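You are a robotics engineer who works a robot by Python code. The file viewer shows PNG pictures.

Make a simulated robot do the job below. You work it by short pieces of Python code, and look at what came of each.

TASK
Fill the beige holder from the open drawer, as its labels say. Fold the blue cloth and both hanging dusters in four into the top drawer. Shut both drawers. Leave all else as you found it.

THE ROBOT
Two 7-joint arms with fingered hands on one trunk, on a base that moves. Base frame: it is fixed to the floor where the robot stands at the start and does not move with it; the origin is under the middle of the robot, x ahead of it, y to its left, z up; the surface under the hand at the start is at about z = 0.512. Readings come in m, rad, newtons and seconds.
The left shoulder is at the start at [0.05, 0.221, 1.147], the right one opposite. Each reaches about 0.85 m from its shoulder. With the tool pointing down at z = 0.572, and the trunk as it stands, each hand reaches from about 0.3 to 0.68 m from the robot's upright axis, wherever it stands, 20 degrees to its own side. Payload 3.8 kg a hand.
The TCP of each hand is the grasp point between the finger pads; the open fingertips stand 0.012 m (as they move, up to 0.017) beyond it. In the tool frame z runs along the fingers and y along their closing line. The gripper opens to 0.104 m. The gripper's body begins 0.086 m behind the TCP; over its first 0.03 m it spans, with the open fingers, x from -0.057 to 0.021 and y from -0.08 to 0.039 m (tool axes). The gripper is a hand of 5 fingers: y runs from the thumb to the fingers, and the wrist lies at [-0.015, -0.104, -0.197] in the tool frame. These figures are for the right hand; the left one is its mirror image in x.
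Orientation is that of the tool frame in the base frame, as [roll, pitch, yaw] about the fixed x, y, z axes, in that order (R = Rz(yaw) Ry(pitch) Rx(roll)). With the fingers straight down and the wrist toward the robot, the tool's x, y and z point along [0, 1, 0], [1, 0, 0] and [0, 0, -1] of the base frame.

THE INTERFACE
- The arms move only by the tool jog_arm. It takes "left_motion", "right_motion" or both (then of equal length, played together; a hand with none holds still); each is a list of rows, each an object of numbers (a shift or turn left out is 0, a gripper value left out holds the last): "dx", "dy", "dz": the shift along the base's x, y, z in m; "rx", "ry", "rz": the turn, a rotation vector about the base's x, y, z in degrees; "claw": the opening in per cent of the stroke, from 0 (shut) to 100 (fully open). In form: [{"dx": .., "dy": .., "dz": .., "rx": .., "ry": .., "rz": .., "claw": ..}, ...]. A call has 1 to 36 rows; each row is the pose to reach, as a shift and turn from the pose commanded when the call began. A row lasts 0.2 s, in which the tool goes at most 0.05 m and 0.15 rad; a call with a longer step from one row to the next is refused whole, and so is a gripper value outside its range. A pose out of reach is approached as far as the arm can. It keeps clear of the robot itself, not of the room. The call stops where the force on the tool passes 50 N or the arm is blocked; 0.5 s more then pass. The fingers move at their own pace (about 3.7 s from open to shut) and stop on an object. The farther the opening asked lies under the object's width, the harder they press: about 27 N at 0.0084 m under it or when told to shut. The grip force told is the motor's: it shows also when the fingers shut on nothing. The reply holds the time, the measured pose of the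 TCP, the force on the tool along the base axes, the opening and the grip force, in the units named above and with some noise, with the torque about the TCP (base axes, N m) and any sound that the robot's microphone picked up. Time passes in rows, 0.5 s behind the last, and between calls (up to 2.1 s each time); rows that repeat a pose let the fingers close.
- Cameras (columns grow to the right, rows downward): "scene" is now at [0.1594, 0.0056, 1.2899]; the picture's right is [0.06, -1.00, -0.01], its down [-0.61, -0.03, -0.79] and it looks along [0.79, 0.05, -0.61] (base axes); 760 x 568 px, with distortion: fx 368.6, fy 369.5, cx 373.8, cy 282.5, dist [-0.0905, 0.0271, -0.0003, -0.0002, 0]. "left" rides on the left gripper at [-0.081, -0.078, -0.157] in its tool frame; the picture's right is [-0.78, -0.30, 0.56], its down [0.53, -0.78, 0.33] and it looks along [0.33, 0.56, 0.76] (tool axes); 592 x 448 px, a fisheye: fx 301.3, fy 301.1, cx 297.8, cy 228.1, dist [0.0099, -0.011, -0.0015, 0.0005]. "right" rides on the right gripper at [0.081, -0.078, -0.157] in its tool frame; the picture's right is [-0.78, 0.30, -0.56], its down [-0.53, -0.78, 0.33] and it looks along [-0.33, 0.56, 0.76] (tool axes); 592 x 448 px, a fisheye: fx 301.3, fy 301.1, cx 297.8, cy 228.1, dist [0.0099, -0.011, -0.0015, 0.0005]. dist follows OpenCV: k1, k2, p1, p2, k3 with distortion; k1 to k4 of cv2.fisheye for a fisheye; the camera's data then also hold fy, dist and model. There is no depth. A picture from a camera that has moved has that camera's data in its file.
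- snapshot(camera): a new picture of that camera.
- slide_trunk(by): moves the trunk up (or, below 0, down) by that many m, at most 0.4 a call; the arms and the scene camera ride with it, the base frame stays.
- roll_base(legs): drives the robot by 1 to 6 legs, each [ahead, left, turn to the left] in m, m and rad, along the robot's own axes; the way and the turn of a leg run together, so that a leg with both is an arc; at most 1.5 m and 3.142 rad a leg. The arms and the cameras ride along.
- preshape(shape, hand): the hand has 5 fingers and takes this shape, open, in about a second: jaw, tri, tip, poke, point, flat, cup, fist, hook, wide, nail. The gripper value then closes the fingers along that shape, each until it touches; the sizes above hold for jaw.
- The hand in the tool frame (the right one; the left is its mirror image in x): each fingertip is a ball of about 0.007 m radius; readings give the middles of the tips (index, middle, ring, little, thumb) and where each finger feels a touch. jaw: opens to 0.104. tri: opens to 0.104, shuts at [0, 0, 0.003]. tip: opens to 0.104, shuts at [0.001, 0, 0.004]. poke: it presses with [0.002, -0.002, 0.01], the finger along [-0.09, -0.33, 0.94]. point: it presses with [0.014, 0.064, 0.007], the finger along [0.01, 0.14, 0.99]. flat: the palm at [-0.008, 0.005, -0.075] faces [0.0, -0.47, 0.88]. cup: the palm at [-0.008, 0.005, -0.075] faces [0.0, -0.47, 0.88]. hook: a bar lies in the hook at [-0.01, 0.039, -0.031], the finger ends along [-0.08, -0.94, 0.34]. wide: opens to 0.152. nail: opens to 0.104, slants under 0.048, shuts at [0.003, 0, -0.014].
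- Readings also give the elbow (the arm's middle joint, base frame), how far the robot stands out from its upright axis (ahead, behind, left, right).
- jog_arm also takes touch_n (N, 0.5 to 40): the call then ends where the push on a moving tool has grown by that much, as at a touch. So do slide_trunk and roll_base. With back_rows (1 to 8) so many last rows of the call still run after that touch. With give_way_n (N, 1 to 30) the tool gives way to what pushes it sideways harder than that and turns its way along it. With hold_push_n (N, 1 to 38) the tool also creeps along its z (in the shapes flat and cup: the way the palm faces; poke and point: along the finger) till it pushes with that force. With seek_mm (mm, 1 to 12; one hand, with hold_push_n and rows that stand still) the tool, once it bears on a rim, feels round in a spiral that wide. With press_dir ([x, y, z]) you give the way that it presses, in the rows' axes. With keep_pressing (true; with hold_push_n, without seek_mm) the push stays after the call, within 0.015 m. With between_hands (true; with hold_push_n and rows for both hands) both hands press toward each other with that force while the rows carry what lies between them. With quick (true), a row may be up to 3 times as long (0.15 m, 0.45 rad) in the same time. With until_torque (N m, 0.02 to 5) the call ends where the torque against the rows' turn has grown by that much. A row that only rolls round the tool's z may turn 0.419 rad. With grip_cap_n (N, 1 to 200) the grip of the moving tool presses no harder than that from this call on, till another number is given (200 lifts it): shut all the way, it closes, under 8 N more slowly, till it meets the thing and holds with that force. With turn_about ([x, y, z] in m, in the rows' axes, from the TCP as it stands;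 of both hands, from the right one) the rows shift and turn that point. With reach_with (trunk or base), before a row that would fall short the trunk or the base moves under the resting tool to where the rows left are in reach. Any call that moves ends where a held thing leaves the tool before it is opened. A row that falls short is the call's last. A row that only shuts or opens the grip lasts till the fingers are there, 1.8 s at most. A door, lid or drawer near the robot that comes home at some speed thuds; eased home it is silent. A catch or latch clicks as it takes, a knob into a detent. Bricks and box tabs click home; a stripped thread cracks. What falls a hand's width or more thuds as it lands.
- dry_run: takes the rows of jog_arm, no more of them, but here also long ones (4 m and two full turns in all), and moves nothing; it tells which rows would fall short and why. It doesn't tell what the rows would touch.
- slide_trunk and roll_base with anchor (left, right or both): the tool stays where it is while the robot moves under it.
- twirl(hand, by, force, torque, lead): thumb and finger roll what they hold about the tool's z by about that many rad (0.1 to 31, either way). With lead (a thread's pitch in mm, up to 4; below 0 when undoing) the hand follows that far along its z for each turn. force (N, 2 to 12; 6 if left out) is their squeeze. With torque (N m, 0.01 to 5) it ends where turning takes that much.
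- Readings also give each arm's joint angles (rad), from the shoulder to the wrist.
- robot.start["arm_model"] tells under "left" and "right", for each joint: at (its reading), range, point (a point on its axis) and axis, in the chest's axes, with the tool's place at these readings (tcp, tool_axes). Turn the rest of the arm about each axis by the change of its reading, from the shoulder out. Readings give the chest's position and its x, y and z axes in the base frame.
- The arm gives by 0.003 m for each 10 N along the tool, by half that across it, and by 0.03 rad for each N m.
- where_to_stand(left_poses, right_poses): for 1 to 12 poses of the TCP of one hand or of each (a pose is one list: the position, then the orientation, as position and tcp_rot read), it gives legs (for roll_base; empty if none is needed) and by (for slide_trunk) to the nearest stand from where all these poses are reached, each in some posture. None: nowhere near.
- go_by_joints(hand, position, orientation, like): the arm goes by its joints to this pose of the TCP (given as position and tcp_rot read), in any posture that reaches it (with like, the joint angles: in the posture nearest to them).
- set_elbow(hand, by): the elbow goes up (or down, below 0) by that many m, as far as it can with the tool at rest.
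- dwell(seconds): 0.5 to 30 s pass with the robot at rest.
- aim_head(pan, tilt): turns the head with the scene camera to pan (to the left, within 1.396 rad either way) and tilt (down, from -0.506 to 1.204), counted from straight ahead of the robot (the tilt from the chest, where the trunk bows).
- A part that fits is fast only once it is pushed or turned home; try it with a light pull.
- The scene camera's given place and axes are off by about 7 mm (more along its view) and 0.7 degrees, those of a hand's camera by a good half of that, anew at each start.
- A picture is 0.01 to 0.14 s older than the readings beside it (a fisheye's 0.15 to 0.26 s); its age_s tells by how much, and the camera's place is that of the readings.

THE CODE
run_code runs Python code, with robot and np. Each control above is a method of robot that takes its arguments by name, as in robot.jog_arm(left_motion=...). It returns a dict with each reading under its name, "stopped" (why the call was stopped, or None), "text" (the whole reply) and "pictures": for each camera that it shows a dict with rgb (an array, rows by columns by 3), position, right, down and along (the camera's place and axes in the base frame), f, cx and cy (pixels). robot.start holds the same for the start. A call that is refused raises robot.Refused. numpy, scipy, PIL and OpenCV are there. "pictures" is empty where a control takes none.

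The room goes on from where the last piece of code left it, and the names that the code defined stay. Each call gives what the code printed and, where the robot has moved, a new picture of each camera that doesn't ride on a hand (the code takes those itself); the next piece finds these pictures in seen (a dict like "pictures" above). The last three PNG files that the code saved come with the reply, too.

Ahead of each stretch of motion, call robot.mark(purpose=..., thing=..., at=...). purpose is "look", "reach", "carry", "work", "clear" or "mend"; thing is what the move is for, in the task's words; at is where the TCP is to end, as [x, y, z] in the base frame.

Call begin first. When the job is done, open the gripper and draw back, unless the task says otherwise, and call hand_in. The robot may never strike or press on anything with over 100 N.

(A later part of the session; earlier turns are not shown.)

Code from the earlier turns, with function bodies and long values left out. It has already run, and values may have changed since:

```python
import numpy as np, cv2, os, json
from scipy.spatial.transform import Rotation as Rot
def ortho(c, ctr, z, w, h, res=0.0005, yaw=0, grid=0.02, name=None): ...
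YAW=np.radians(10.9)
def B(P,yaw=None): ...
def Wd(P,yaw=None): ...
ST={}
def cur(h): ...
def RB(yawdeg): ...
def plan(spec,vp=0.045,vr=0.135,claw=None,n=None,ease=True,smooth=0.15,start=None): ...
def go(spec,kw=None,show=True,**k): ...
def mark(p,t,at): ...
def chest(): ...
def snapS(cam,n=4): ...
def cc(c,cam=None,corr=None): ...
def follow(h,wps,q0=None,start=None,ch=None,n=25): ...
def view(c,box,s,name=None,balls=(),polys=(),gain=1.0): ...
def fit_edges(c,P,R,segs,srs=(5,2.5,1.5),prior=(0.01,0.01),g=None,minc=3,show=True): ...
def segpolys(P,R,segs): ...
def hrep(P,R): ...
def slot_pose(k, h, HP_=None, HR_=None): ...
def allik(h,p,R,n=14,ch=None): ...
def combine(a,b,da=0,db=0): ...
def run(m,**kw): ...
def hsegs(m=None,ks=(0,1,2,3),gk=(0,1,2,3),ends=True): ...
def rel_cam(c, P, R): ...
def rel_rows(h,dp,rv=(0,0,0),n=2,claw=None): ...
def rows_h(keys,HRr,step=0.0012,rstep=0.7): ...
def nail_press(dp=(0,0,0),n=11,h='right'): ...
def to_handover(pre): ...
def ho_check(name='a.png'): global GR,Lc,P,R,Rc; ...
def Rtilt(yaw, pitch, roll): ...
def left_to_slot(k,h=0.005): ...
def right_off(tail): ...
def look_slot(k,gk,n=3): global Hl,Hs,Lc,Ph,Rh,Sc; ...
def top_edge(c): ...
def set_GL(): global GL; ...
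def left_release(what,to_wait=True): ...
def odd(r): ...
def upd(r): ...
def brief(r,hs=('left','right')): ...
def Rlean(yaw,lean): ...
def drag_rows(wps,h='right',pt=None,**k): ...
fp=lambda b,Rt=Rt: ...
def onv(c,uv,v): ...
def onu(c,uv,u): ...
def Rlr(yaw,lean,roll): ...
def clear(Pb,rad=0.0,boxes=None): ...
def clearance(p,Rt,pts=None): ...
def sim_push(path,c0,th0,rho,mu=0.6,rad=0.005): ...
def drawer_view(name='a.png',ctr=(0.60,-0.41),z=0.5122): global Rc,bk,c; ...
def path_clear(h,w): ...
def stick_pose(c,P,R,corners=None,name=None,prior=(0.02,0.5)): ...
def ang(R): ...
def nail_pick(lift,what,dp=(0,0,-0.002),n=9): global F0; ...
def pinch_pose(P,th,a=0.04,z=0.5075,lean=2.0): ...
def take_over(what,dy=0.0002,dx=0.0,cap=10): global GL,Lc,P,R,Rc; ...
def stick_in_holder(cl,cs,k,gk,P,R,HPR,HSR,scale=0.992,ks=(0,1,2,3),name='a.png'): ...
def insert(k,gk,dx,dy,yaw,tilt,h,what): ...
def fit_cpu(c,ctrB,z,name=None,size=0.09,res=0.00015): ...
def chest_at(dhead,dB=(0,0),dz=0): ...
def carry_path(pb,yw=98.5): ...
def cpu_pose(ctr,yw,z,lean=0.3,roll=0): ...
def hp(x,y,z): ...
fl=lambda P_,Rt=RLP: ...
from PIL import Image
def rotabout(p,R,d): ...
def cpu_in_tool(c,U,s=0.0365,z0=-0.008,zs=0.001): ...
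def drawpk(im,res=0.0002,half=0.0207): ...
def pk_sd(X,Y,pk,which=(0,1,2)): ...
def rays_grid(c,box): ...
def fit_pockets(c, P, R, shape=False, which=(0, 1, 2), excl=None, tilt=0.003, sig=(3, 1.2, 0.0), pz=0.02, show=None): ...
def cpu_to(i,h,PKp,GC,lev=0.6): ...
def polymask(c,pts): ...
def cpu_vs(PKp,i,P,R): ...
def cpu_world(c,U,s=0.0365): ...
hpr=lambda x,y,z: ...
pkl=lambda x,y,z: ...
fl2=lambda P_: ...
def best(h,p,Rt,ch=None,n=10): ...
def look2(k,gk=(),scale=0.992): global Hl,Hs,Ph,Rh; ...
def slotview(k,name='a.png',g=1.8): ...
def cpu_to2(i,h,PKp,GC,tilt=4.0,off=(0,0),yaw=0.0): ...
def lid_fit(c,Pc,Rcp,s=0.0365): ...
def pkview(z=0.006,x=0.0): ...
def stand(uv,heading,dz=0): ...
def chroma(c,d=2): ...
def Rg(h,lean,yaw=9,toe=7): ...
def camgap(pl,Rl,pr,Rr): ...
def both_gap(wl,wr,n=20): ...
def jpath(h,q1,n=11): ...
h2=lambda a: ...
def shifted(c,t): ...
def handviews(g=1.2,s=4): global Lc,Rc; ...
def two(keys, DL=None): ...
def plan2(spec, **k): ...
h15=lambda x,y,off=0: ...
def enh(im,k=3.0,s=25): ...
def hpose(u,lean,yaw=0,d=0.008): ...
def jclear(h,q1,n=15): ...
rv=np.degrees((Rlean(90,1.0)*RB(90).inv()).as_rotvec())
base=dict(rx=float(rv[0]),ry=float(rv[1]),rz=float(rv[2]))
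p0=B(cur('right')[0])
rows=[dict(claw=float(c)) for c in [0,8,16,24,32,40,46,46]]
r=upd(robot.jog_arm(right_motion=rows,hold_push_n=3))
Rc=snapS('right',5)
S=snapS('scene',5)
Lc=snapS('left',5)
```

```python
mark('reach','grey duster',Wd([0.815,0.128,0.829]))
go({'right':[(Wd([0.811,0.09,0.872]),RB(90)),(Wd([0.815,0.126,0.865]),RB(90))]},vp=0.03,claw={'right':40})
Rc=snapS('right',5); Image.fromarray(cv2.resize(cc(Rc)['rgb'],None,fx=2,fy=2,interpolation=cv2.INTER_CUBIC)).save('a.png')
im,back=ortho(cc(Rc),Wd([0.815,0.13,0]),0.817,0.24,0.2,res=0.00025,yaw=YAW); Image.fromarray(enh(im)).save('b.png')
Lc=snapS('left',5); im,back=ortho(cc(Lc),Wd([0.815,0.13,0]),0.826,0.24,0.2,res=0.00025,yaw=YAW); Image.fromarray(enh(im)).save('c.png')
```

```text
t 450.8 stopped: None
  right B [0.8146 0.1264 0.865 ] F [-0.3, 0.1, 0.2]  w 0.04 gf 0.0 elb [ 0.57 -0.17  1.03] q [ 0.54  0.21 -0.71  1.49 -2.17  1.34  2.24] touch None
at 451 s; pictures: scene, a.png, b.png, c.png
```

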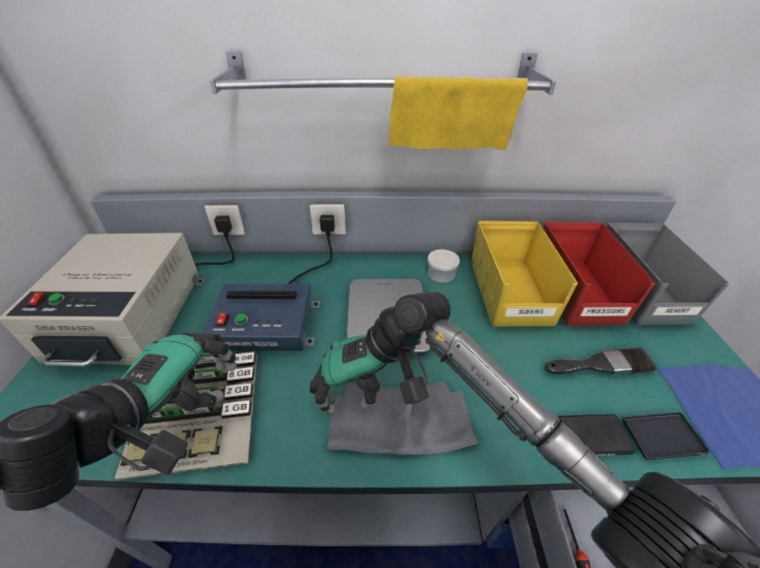

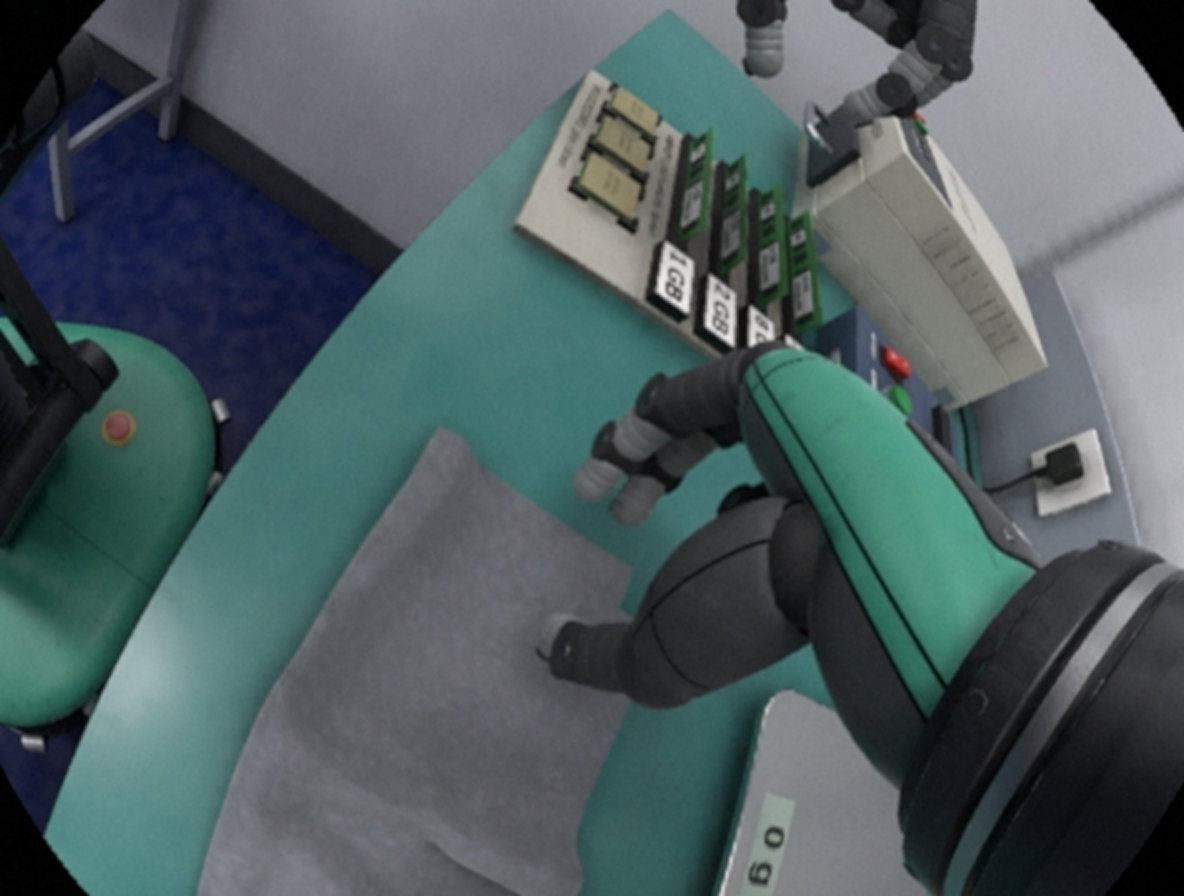

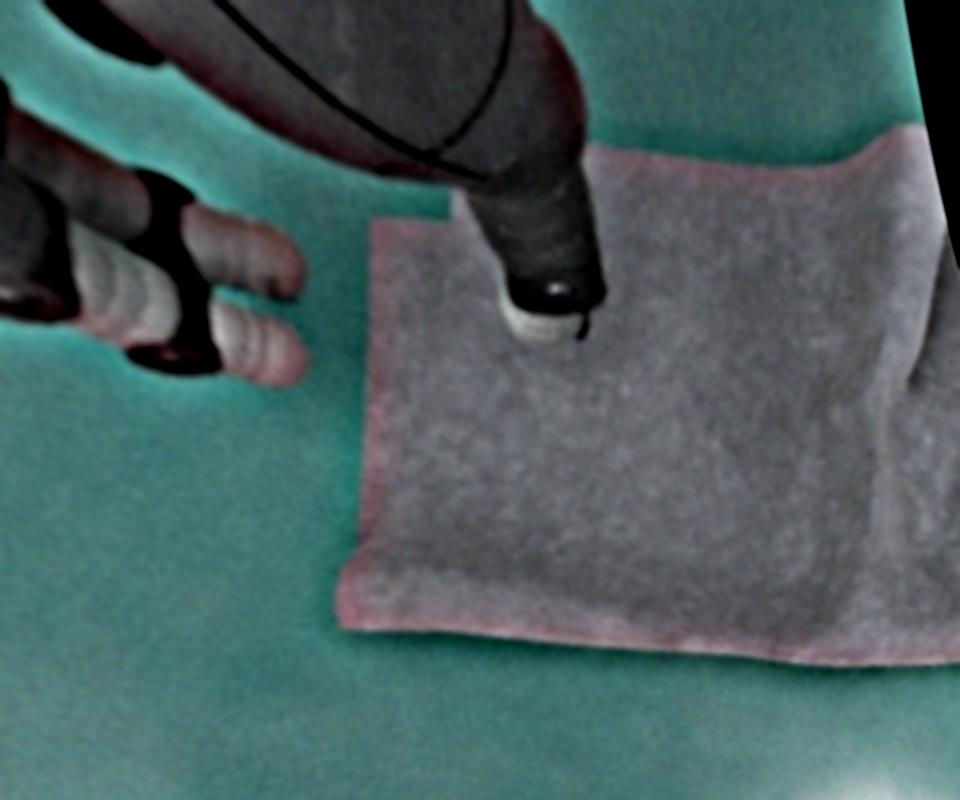

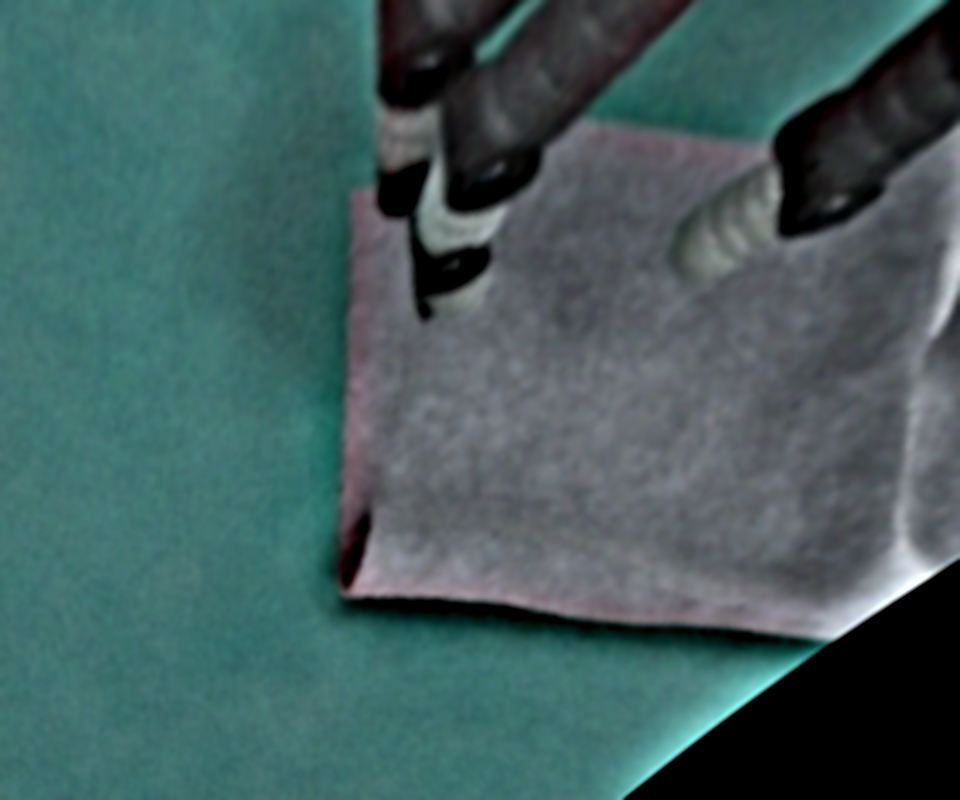

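```python
go({'right':[(Wd([0.822,0.1265,0.84]),Rlean(90,0.5))]},vp=0.02)
r=go({'right':[(Wd([0.822,0.1265,0.82]),Rlean(90,0.5))]},vp=0.003,ease=False,kw=dict(touch_n=3))
mark('work','grey duster',cur('right')[0])
rows=[dict(dx=0.0) for _ in range(3)]+[dict(claw=float(c)) for c in [36,32,28,24,20,16,12,8,4,0,0,0]]
r=upd(robot.jog_arm(right_motion=rows,hold_push_n=7,grip_cap_n=20)); brief(r,('right',))
print(ST['right_fingertips'])
def looks():
    global Rc,Lc,S
    Rc=snapS('right',5); Image.fromarray(cv2.resize(cc(Rc)['rgb'],None,fx=2,fy=2,interpolation=cv2.INTER_CUBIC)).save('a.png')
    S=snapS('scene',5); view(cc(S),(290,310,520,490),5,'b.png',gain=1.1)
    Lc=snapS('left',5); view(cc(Lc),(380,120,592,360),4,'c.png',gain=1.1)
looks()
```

```text
t 451.6 stopped: None
  right B [0.8223 0.1256 0.8395] F [-0.4, 0.0, 0.2]  w 0.0403 gf 0.1 elb [ 0.57 -0.18  1.03] q [ 0.57  0.22 -0.77  1.38 -2.1   1.25  2.19] touch None
  !! stopped in row 6 (right hand): the force on the tool changed by as much as was asked; the commanded pose now lies on the row's line, as far along as the tool got
t 453.4 stopped: stopped in row 6 (right hand): the force on the tool changed by as much as was asked; the 
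  right B [0.8224 0.1263 0.8291] F [-0.1, 0.0, 0.5]  w 0.0407 gf 0.1 elb [ 0.57 -0.18  1.03] q [ 0.56  0.22 -0.77  1.36 -2.11  1.23  2.17] touch None
  !! stopped in row 5 (right hand): the held thing left the tool; the commanded pose is now the measured one
t 455.3 stopped: stopped in row 5 (right hand): the held thing left the tool; the commanded pose is now the
  right B [0.8224 0.1294 0.828 ] F [-0.4, 1.8, 5.5] [-0.29, -0.46, 4.61] w 0.0309 gf 0.1 elb [ 0.57 -0.17  1.03] q [ 0.57  0.21 -0.78  1.35 -2.11  1.22  2.17] touch None
[[0.0092, 0.0258, 0.005], [-0.0087, 0.0242, 0.0043], [-0.0249, -0.007, -0.055], [-0.036, -0.0078, -0.0619], [0.0001, -0.0222, 0.0024]]
at 456 s; pictures: scene, a.png, b.png, c.png
```

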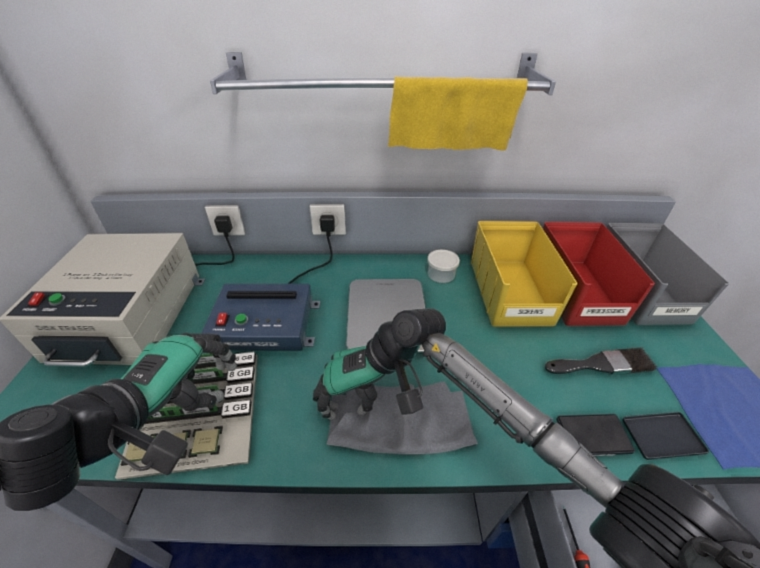

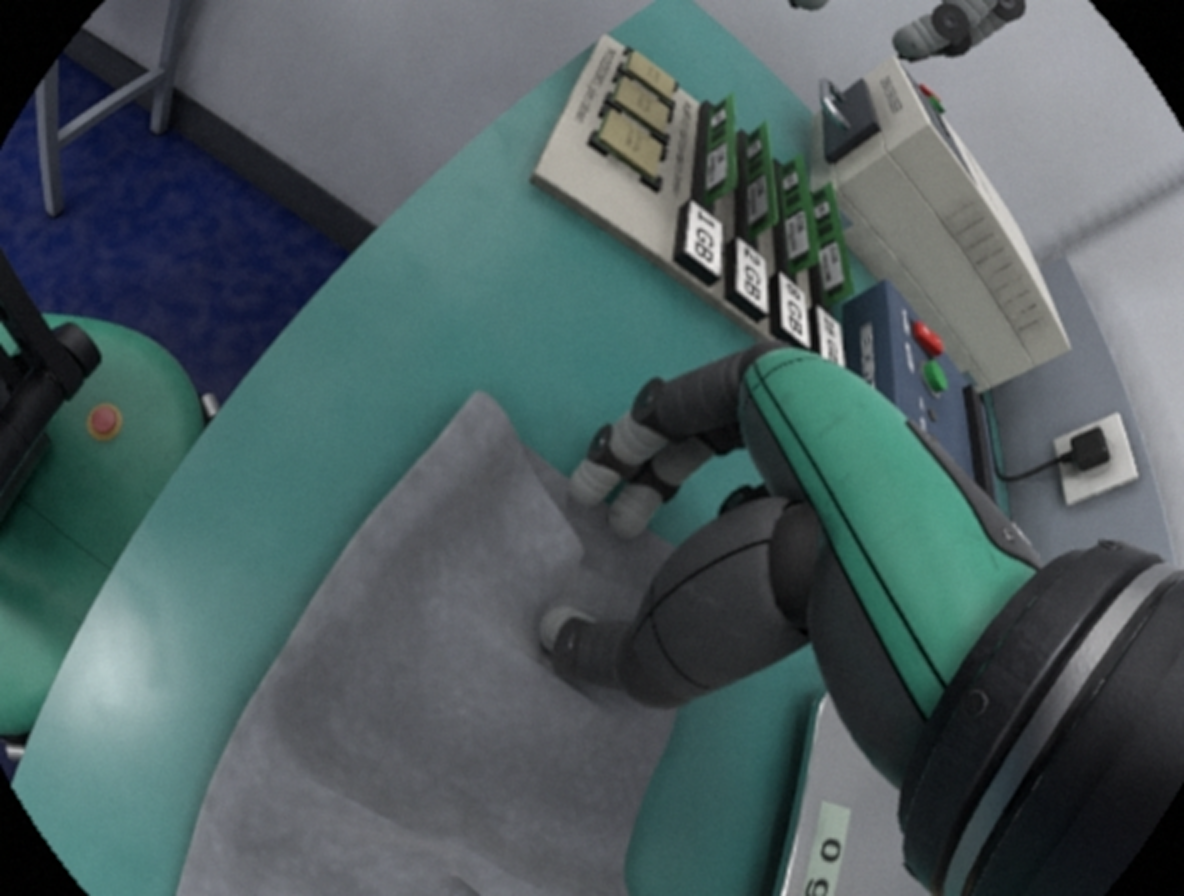

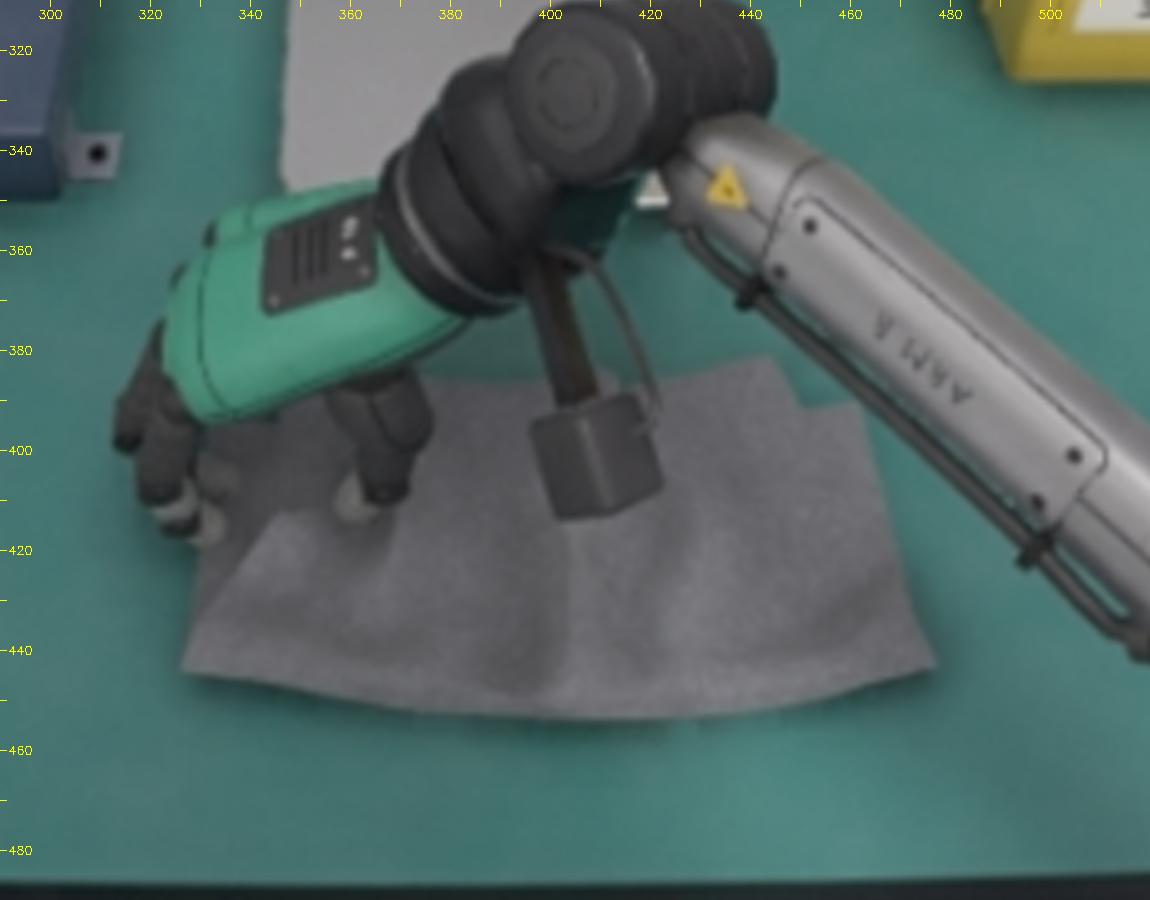

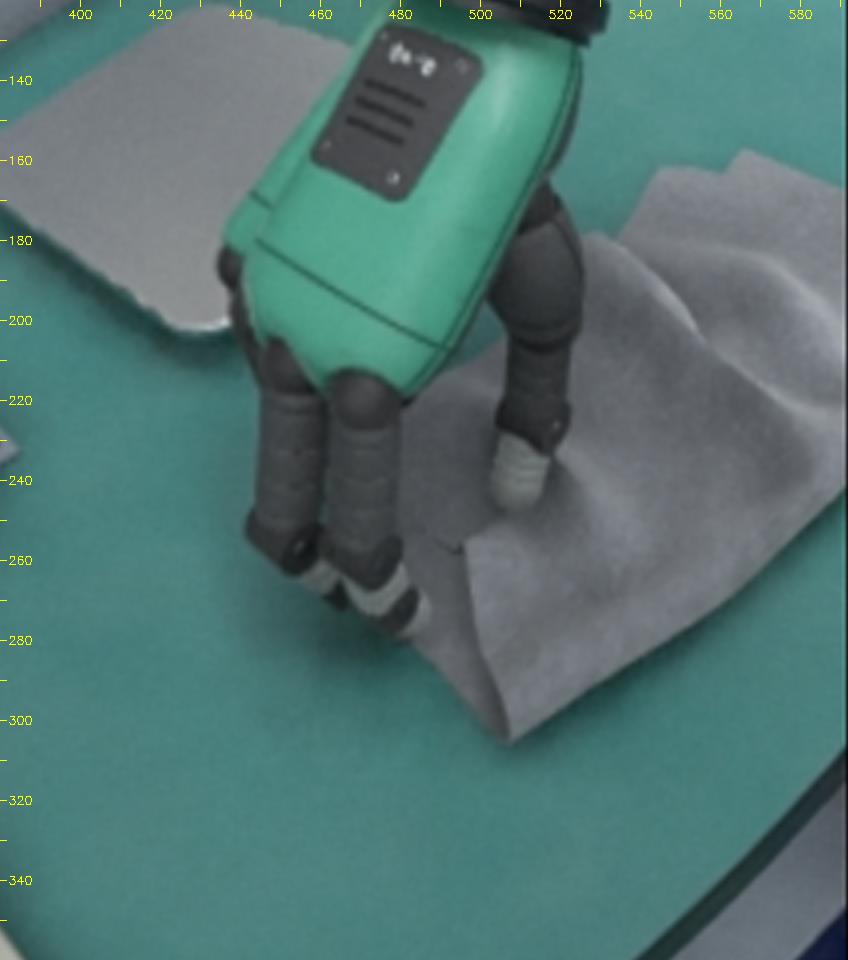

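```python
rows=[dict(claw=float(c)) for c in [26,20,14,8,0,0,0]]
r=upd(robot.jog_arm(right_motion=rows,hold_push_n=7,grip_cap_n=20)); brief(r,('right',))
print(ST['right_fingertips'])
looks()
```

```text
t 458.2 stopped: None
  right B [0.8226 0.1301 0.8266] F [0.6, 2.8, 7.8] [0.17, 1.69, 5.96] w 0.0064 gf 20.2 elb [ 0.57 -0.17  1.03] q [ 0.56  0.21 -0.77  1.35 -2.1   1.21  2.16] touch None
[[0.0078, 0.0094, 0.0031], [-0.009, 0.0052, 0.0014], [-0.0247, -0.0056, -0.0652], [-0.0367, -0.0045, -0.0705], [0.0017, -0.0025, -0.0004]]
at 458 s; pictures: scene, a.png, b.png, c.png
```

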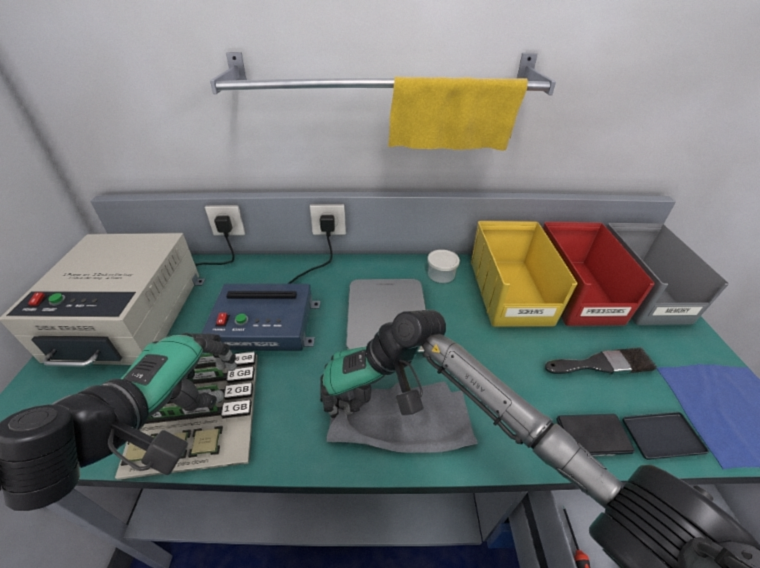

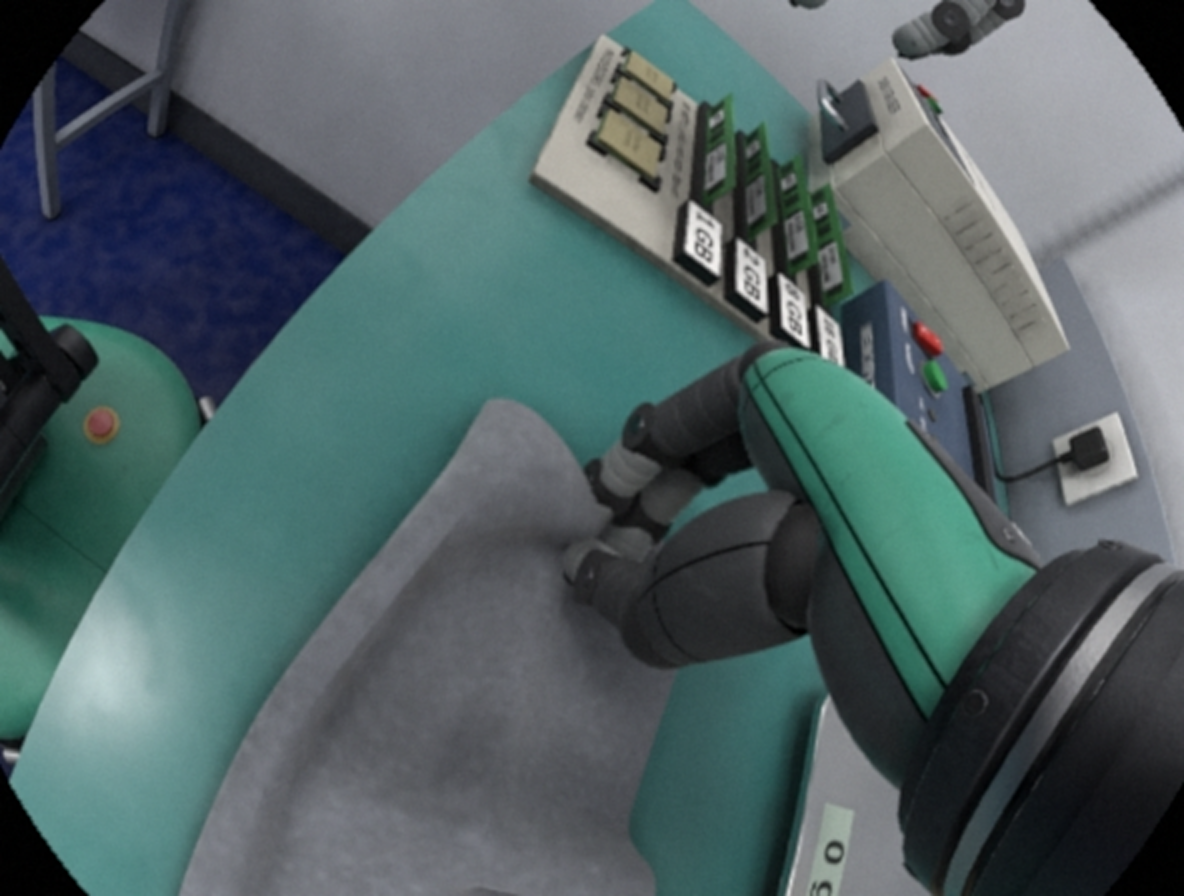

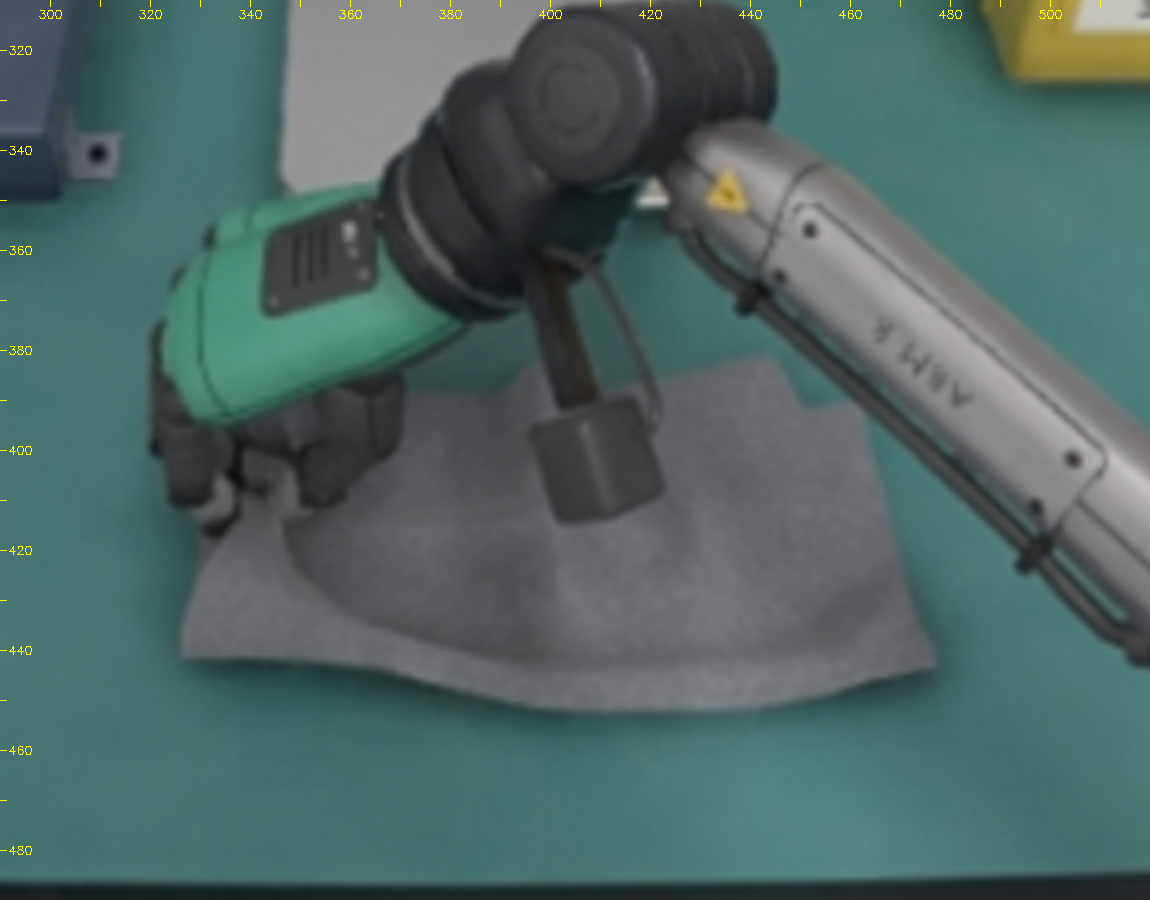

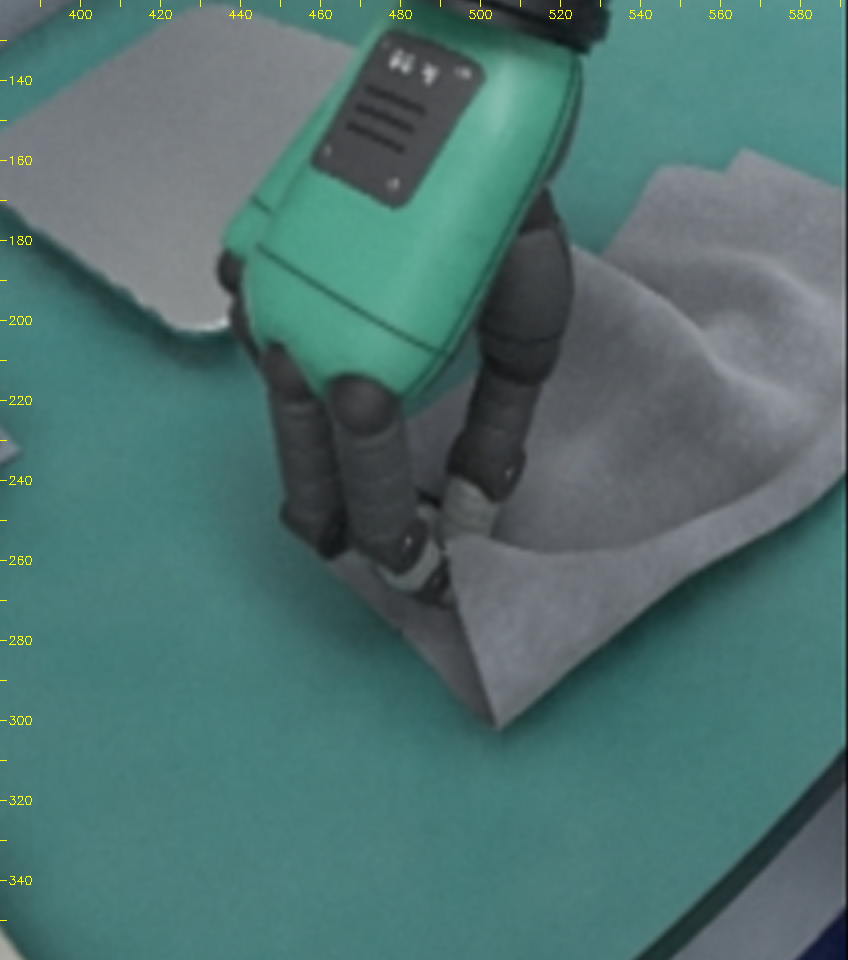

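```python
mark('carry','grey duster',Wd([0.66,-0.52,0.68]))
go({'right':[(Wd([0.821,0.134,0.862]),RB(90))]},vp=0.012)
print(ST['right_fingertips'])
looks()
```

```text
t 459.7 stopped: None
  right B [0.821  0.1314 0.8581] F [0.2, -0.2, -0.4]  w 0.0038 gf 20.3 elb [ 0.58 -0.18  1.04] q [ 0.6   0.22 -0.78  1.43 -2.12  1.28  2.24] touch None
[[0.0073, 0.0096, 0.0043], [-0.008, 0.0045, 0.0025], [-0.0247, -0.0056, -0.0652], [-0.0367, -0.0045, -0.0705], [0.0017, -0.0025, -0.0004]]
at 460 s; pictures: scene, a.png, b.png, c.png
```

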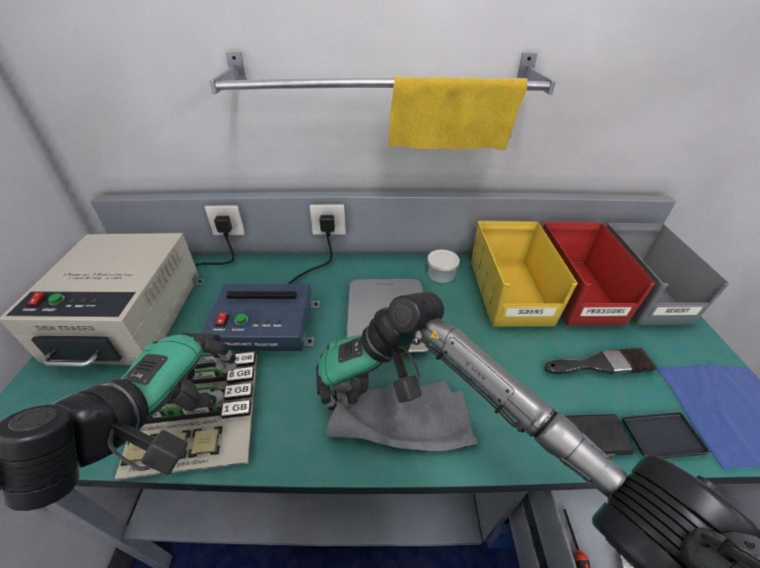

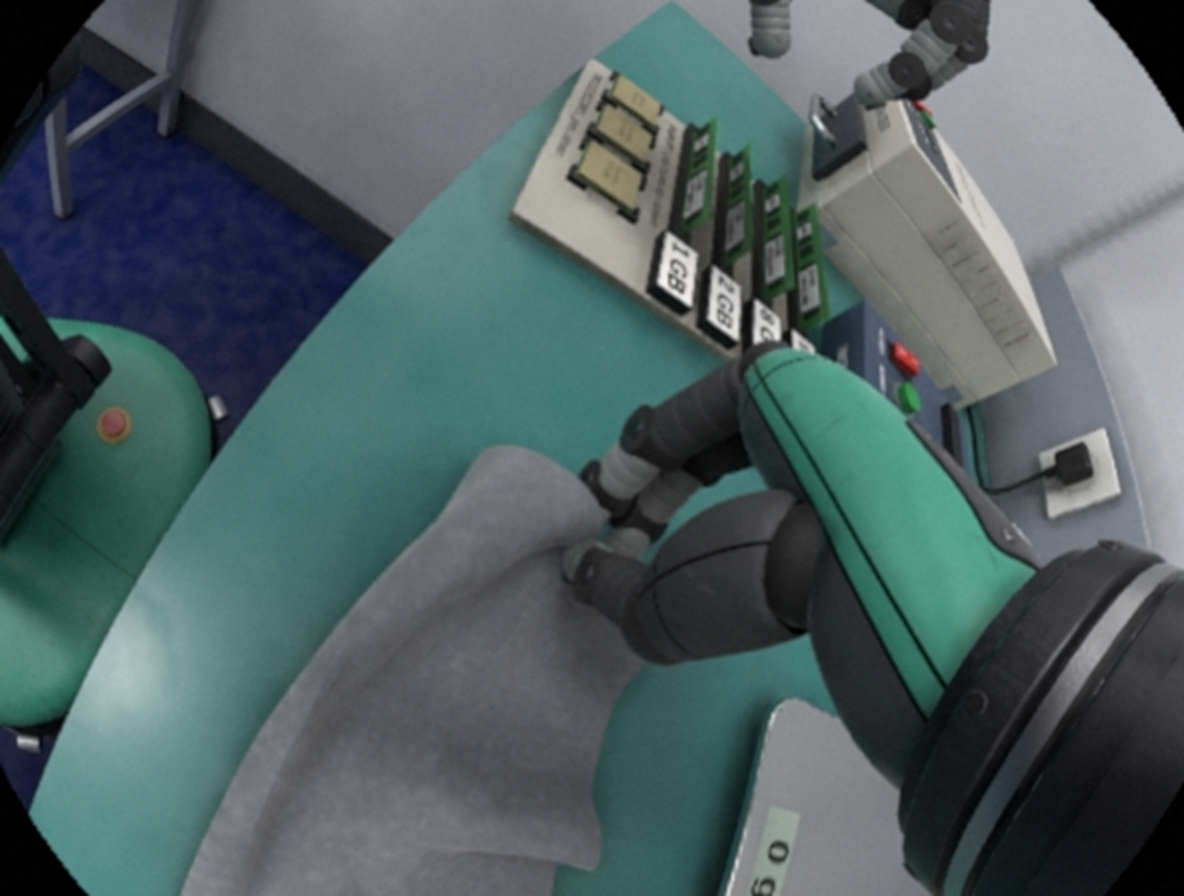

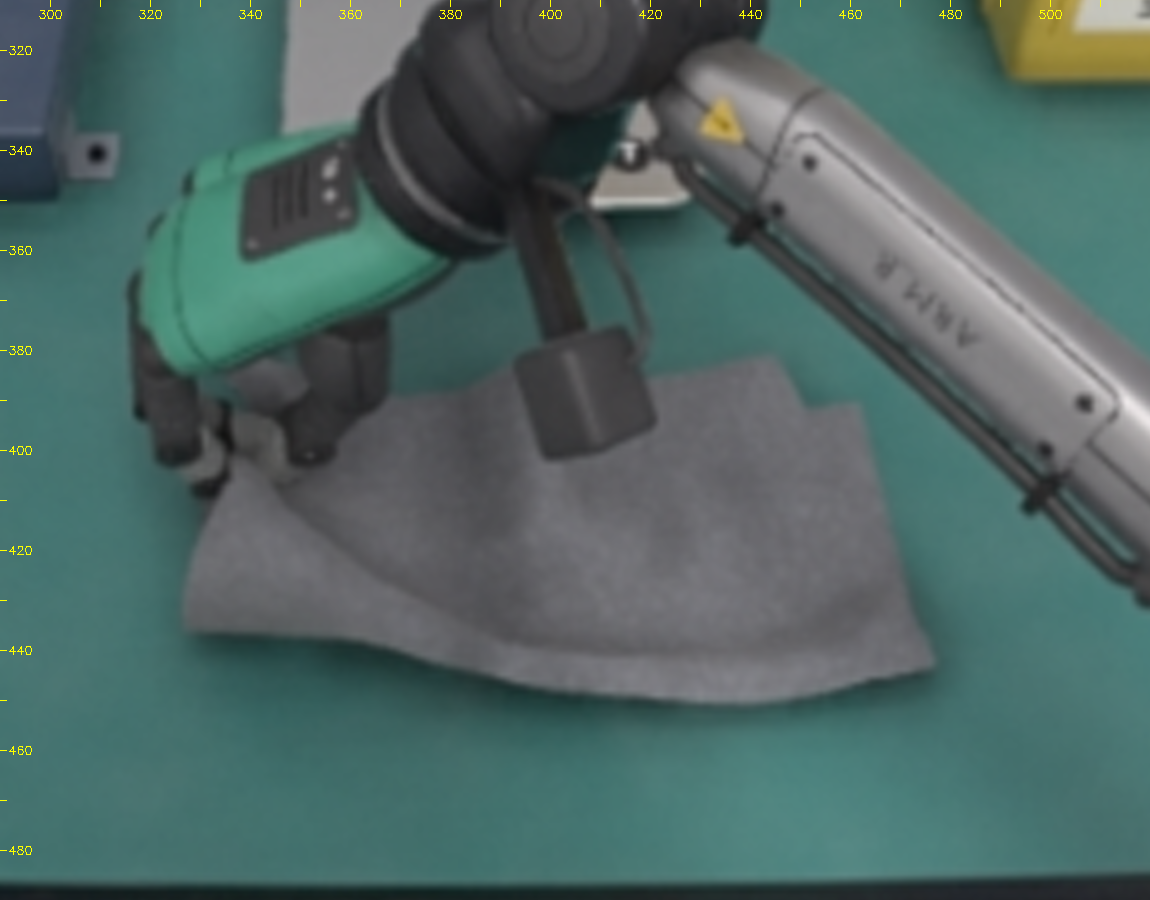

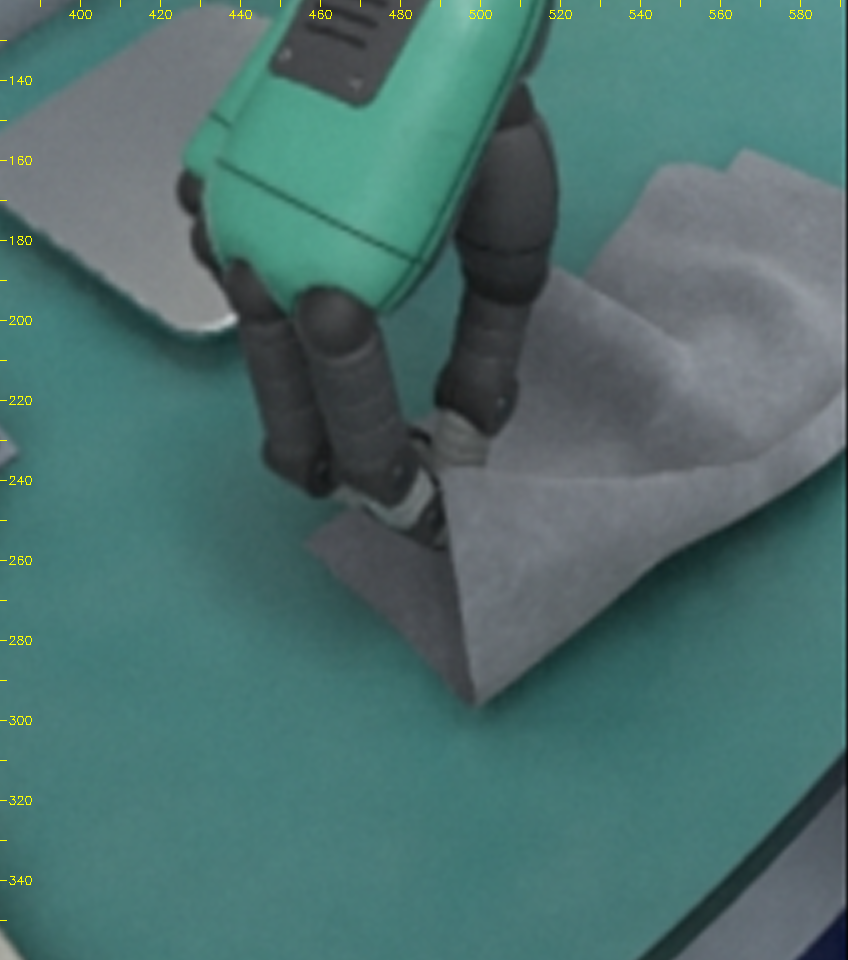

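```python
print(B(cur('right')[0]),B(cur('left')[0]))
def axB(R): return np.round([B(R.apply(e)) for e in np.eye(3)],2)
print(axB(Rlr(0,0,55)),axB(Rlr(0,0,-35)),axB(cur('left')[1]),sep='\n')
S=snapS('scene',6); im,back=ortho(cc(S),Wd([0.815,0.03,0]),0.825,0.36,0.22,res=0.0004,yaw=YAW,name='a.png')
```

```text
[0.821  0.1314 0.8581] [0.7899 0.2997 0.98  ]
[[ 0.    0.57 -0.82]
 [ 1.   -0.    0.  ]
 [-0.   -0.82 -0.57]]
[[ 0.    0.82  0.57]
 [ 1.   -0.    0.  ]
 [ 0.    0.57 -0.82]]
[[ 0.21  0.97 -0.12]
 [ 0.89 -0.14  0.42]
 [ 0.4  -0.19 -0.9 ]]
at 460 s; pictures: a.png
```

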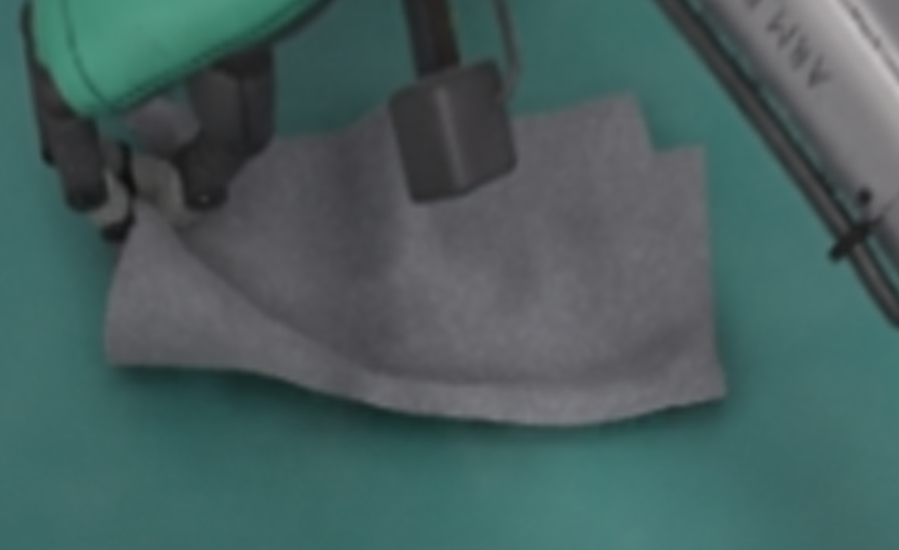

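```python
mark('mend','grey duster',Wd([0.811,0.146,0.838]))
go({'right':[(Wd([0.813,0.146,0.85]),RB(90)),(Wd([0.811,0.147,0.838]),RB(90))]},vp=0.012)
r=upd(robot.jog_arm(right_motion=[dict(claw=28.0)])); brief(r,('right',))
wr=[(Wd([0.812,0.145,0.875]),RB(90)),(Wd([0.83,0.0,0.95]),Rlr(45,0,-25)),(Wd([0.85,-0.20,0.945]),Rlr(0,0,-50))]
wl=[(Wd([0.785,0.12,0.97]),Rlr(-5,10,10)),(Wd([0.778,-0.05,0.885]),Rlr(0,0,10))]
mr=plan({'right':wr},claw={'right':34}); ml=plan({'left':wl},claw={'left':40})
print(len(mr['right_motion']),len(ml['left_motion']))
m=combine(ml,mr,da=7)
print(robot.dry_run(**m)['text'])
print(follow('right',wr)[:4]); print(follow('left',wl)[:4])
def rowgap(m):
    pl,Rl=cur('left'); pr,Rr=cur('right'); o=[]
    g=lambda r,p,R:(p+np.array([r.get(k,0) for k in('dx','dy','dz')]),Rot.from_rotvec(np.radians([r.get(k,0) for k in('rx','ry','rz')]))*R)
    for a,b in zip(m['left_motion'],m['right_motion']): o.append(camgap(*g(a,pl,Rl),*g(b,pr,Rr)))
    return o
print(rowgap(m))
```

```text
t 460.8 stopped: None
  right B [0.811  0.147  0.8381] F [0.3, -0.4, -0.4]  w 0.0038 gf 20.1 elb [ 0.58 -0.18  1.04] q [ 0.6   0.22 -0.86  1.4  -2.1   1.2   2.27] touch None
t 462.1 stopped: None
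  right B [0.8108 0.1471 0.8383] F [-0.2, -0.4, -0.3] [-0.13, -0.47, -0.24] w 0.0309 gf 0.1 elb [ 0.58 -0.18  1.04] q [ 0.6   0.22 -0.86  1.4  -2.1   1.2   2.27] touch None
16 10
every row is in reach
left fingertips at the last pose, as now bent (base frame): [[0.795, 0.094, 0.883], [0.792, 0.11, 0.88], [0.76, 0.131, 0.935], [0.756, 0.143, 0.94], [0.751, 0.094, 0.882]]
right fingertips at the last pose, as now bent (base frame): [[0.891, -0.023, 0.949], [0.894, -0.034, 0.935], [0.877, -0.094, 0.961], [0.879, -0.108, 0.956], [0.849, -0.038, 0.943]]
(array([ 0.2798,  0.0021,  0.6899,  1.6701, -2.2653,  1.6673,  2.952 ]), np.float64(0.00010424516949001754), np.float64(0.04999999999999982), np.float64(0.991941055916381))
(array([ 0.6687,  0.112 , -1.2893,  1.6976,  0.0525, -1.4487,  1.3917]), np.float64(2.9949929153327013e-05), np.float64(0.0768710238320276), np.float64(1.0412281576410753))
[0.131, 0.142, 0.166, 0.186, 0.206, 0.229, 0.254, 0.258, 0.247, 0.235, 0.222, 0.211, 0.203, 0.192, 0.174, 0.153, 0.139]
at 462 s; pictures: scene
```

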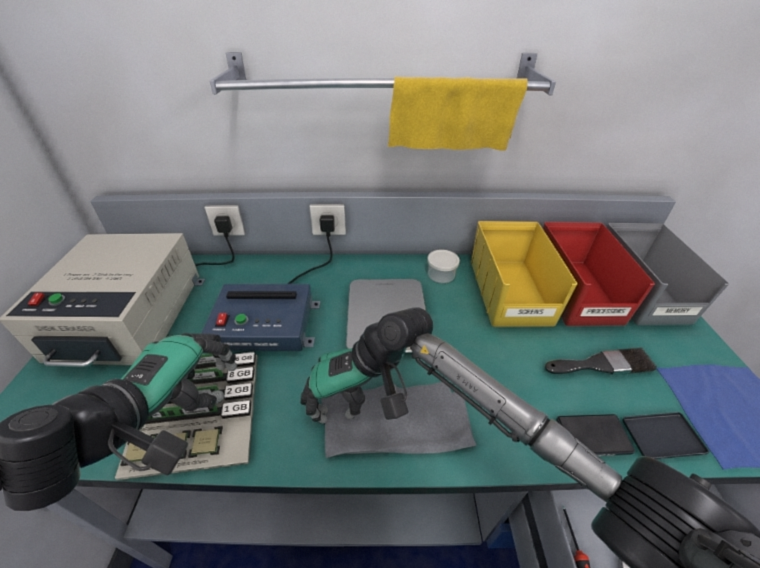

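```python
for yaw,lean,roll in [(0,0,-55),(0,15,-55),(15,0,-55),(15,15,-50),(0,0,-45),(20,0,-45),(0,-15,-55)]:
    R=Rlr(yaw,lean,roll)
    w=wr[:2]+[(Wd([0.85,-0.20,0.945]),R),(Wd([0.85,-0.065,0.885]),R)]
    f=follow('right',w); t=robot.dry_run(**plan({'right':w}))['text'].split('\n')[0][:150]
    print(yaw,lean,roll,f[0].round(2),round(f[1],4),camgap(Wd([0.85,-0.05,0.93]),Rlr(0,0,40),w[-1][0],R),clearance(w[-1][0],R),t)
```

```text
0 0 -55 [ 0.15 -0.28  0.55  1.69 -2.36  1.44  2.89] 0.0002 0.067 [0.041 0.203 0.096] every row is in reach
0 15 -55 [-0.1   0.18  0.15  1.67 -1.74  0.91  2.78] 0.0001 0.077 [0.037 0.176 0.076] every row is in reach
15 0 -55 [ 0.15  0.2   0.16  1.49 -1.9   1.32  2.95] 0.0001 0.075 [0.041 0.203 0.096] every row is in reach
15 15 -50 [ 0.04  0.34  0.04  1.55 -1.64  1.05  2.68] 0.0002 0.081 [0.043 0.183 0.087] every row is in reach
0 0 -45 [ 0.1  -0.27  0.45  1.79 -2.5   1.4   2.92] 0.0001 0.061 [0.054 0.218 0.119] every row is in reach
20 0 -45 [ 0.18  0.29  0.05  1.54 -1.96  1.31  2.95] 0.0001 0.071 [0.054 0.218 0.119] every row is in reach
0 -15 -55 [ 0.36 -0.35  0.72  1.59 -2.67  1.66  2.95] 0.0152 0.061 [0.033 0.22  0.112] every row is in reach
at 462 s; pictures: scene
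```

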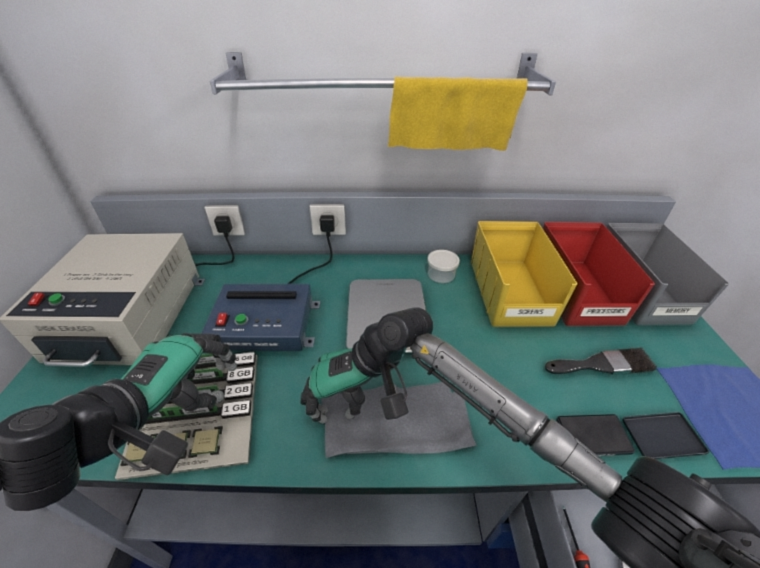

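```python
wr=[(Wd([0.812,0.145,0.875]),RB(90)),(Wd([0.83,0.0,0.95]),Rlr(45,3,-25)),(Wd([0.85,-0.19,0.93]),Rlr(3,8,-52))]
wl=[(Wd([0.785,0.12,0.97]),Rlr(-5,10,10)),(Wd([0.778,-0.05,0.88]),Rlr(0,0,10))]
m=combine(plan({'left':wl},claw={'left':40}),plan({'right':wr},claw={'right':34}),da=7)
print(min(rowgap(m)))
mark('reach','grey duster',Wd([0.778,-0.052,0.84]))
run(m)
def looks2(ctr,zl=0.826,zr=0.817):
    global Rc,Lc,S
    Rc=snapS('right',5); Lc=snapS('left',5)
    Image.fromarray(cv2.resize(np.hstack([cc(Lc)['rgb'],cc(Rc)['rgb']]),None,fx=1.6,fy=1.6,interpolation=cv2.INTER_CUBIC)).save('a.png')
    S=snapS('scene',5)
looks2(None)
im,back=ortho(cc(Lc),Wd([0.80,-0.03,0]),0.826,0.24,0.2,res=0.00025,yaw=YAW,name='b.png')
view(cc(S),(310,310,540,490),5,'c.png',gain=1.1);
```

```text
0.131
t 466.1 stopped: None
  left B [ 0.7775 -0.0497  0.8806] F [0.2, 0.7, 0.3]  w 0.0386 gf 0.1 elb [0.59 0.31 1.04] q [ 0.67  0.11 -1.3   1.69  0.05 -1.44  1.4 ] touch None
  right B [ 0.8492 -0.1903  0.9294] F [0.0, 1.3, 1.0]  w 0.0357 gf 0.0 elb [ 0.42 -0.3   1.03] q [-0.05  0.59  0.19  1.6  -1.49  1.03  2.92] touch None
at 466 s; pictures: scene, a.png, b.png, c.png
```

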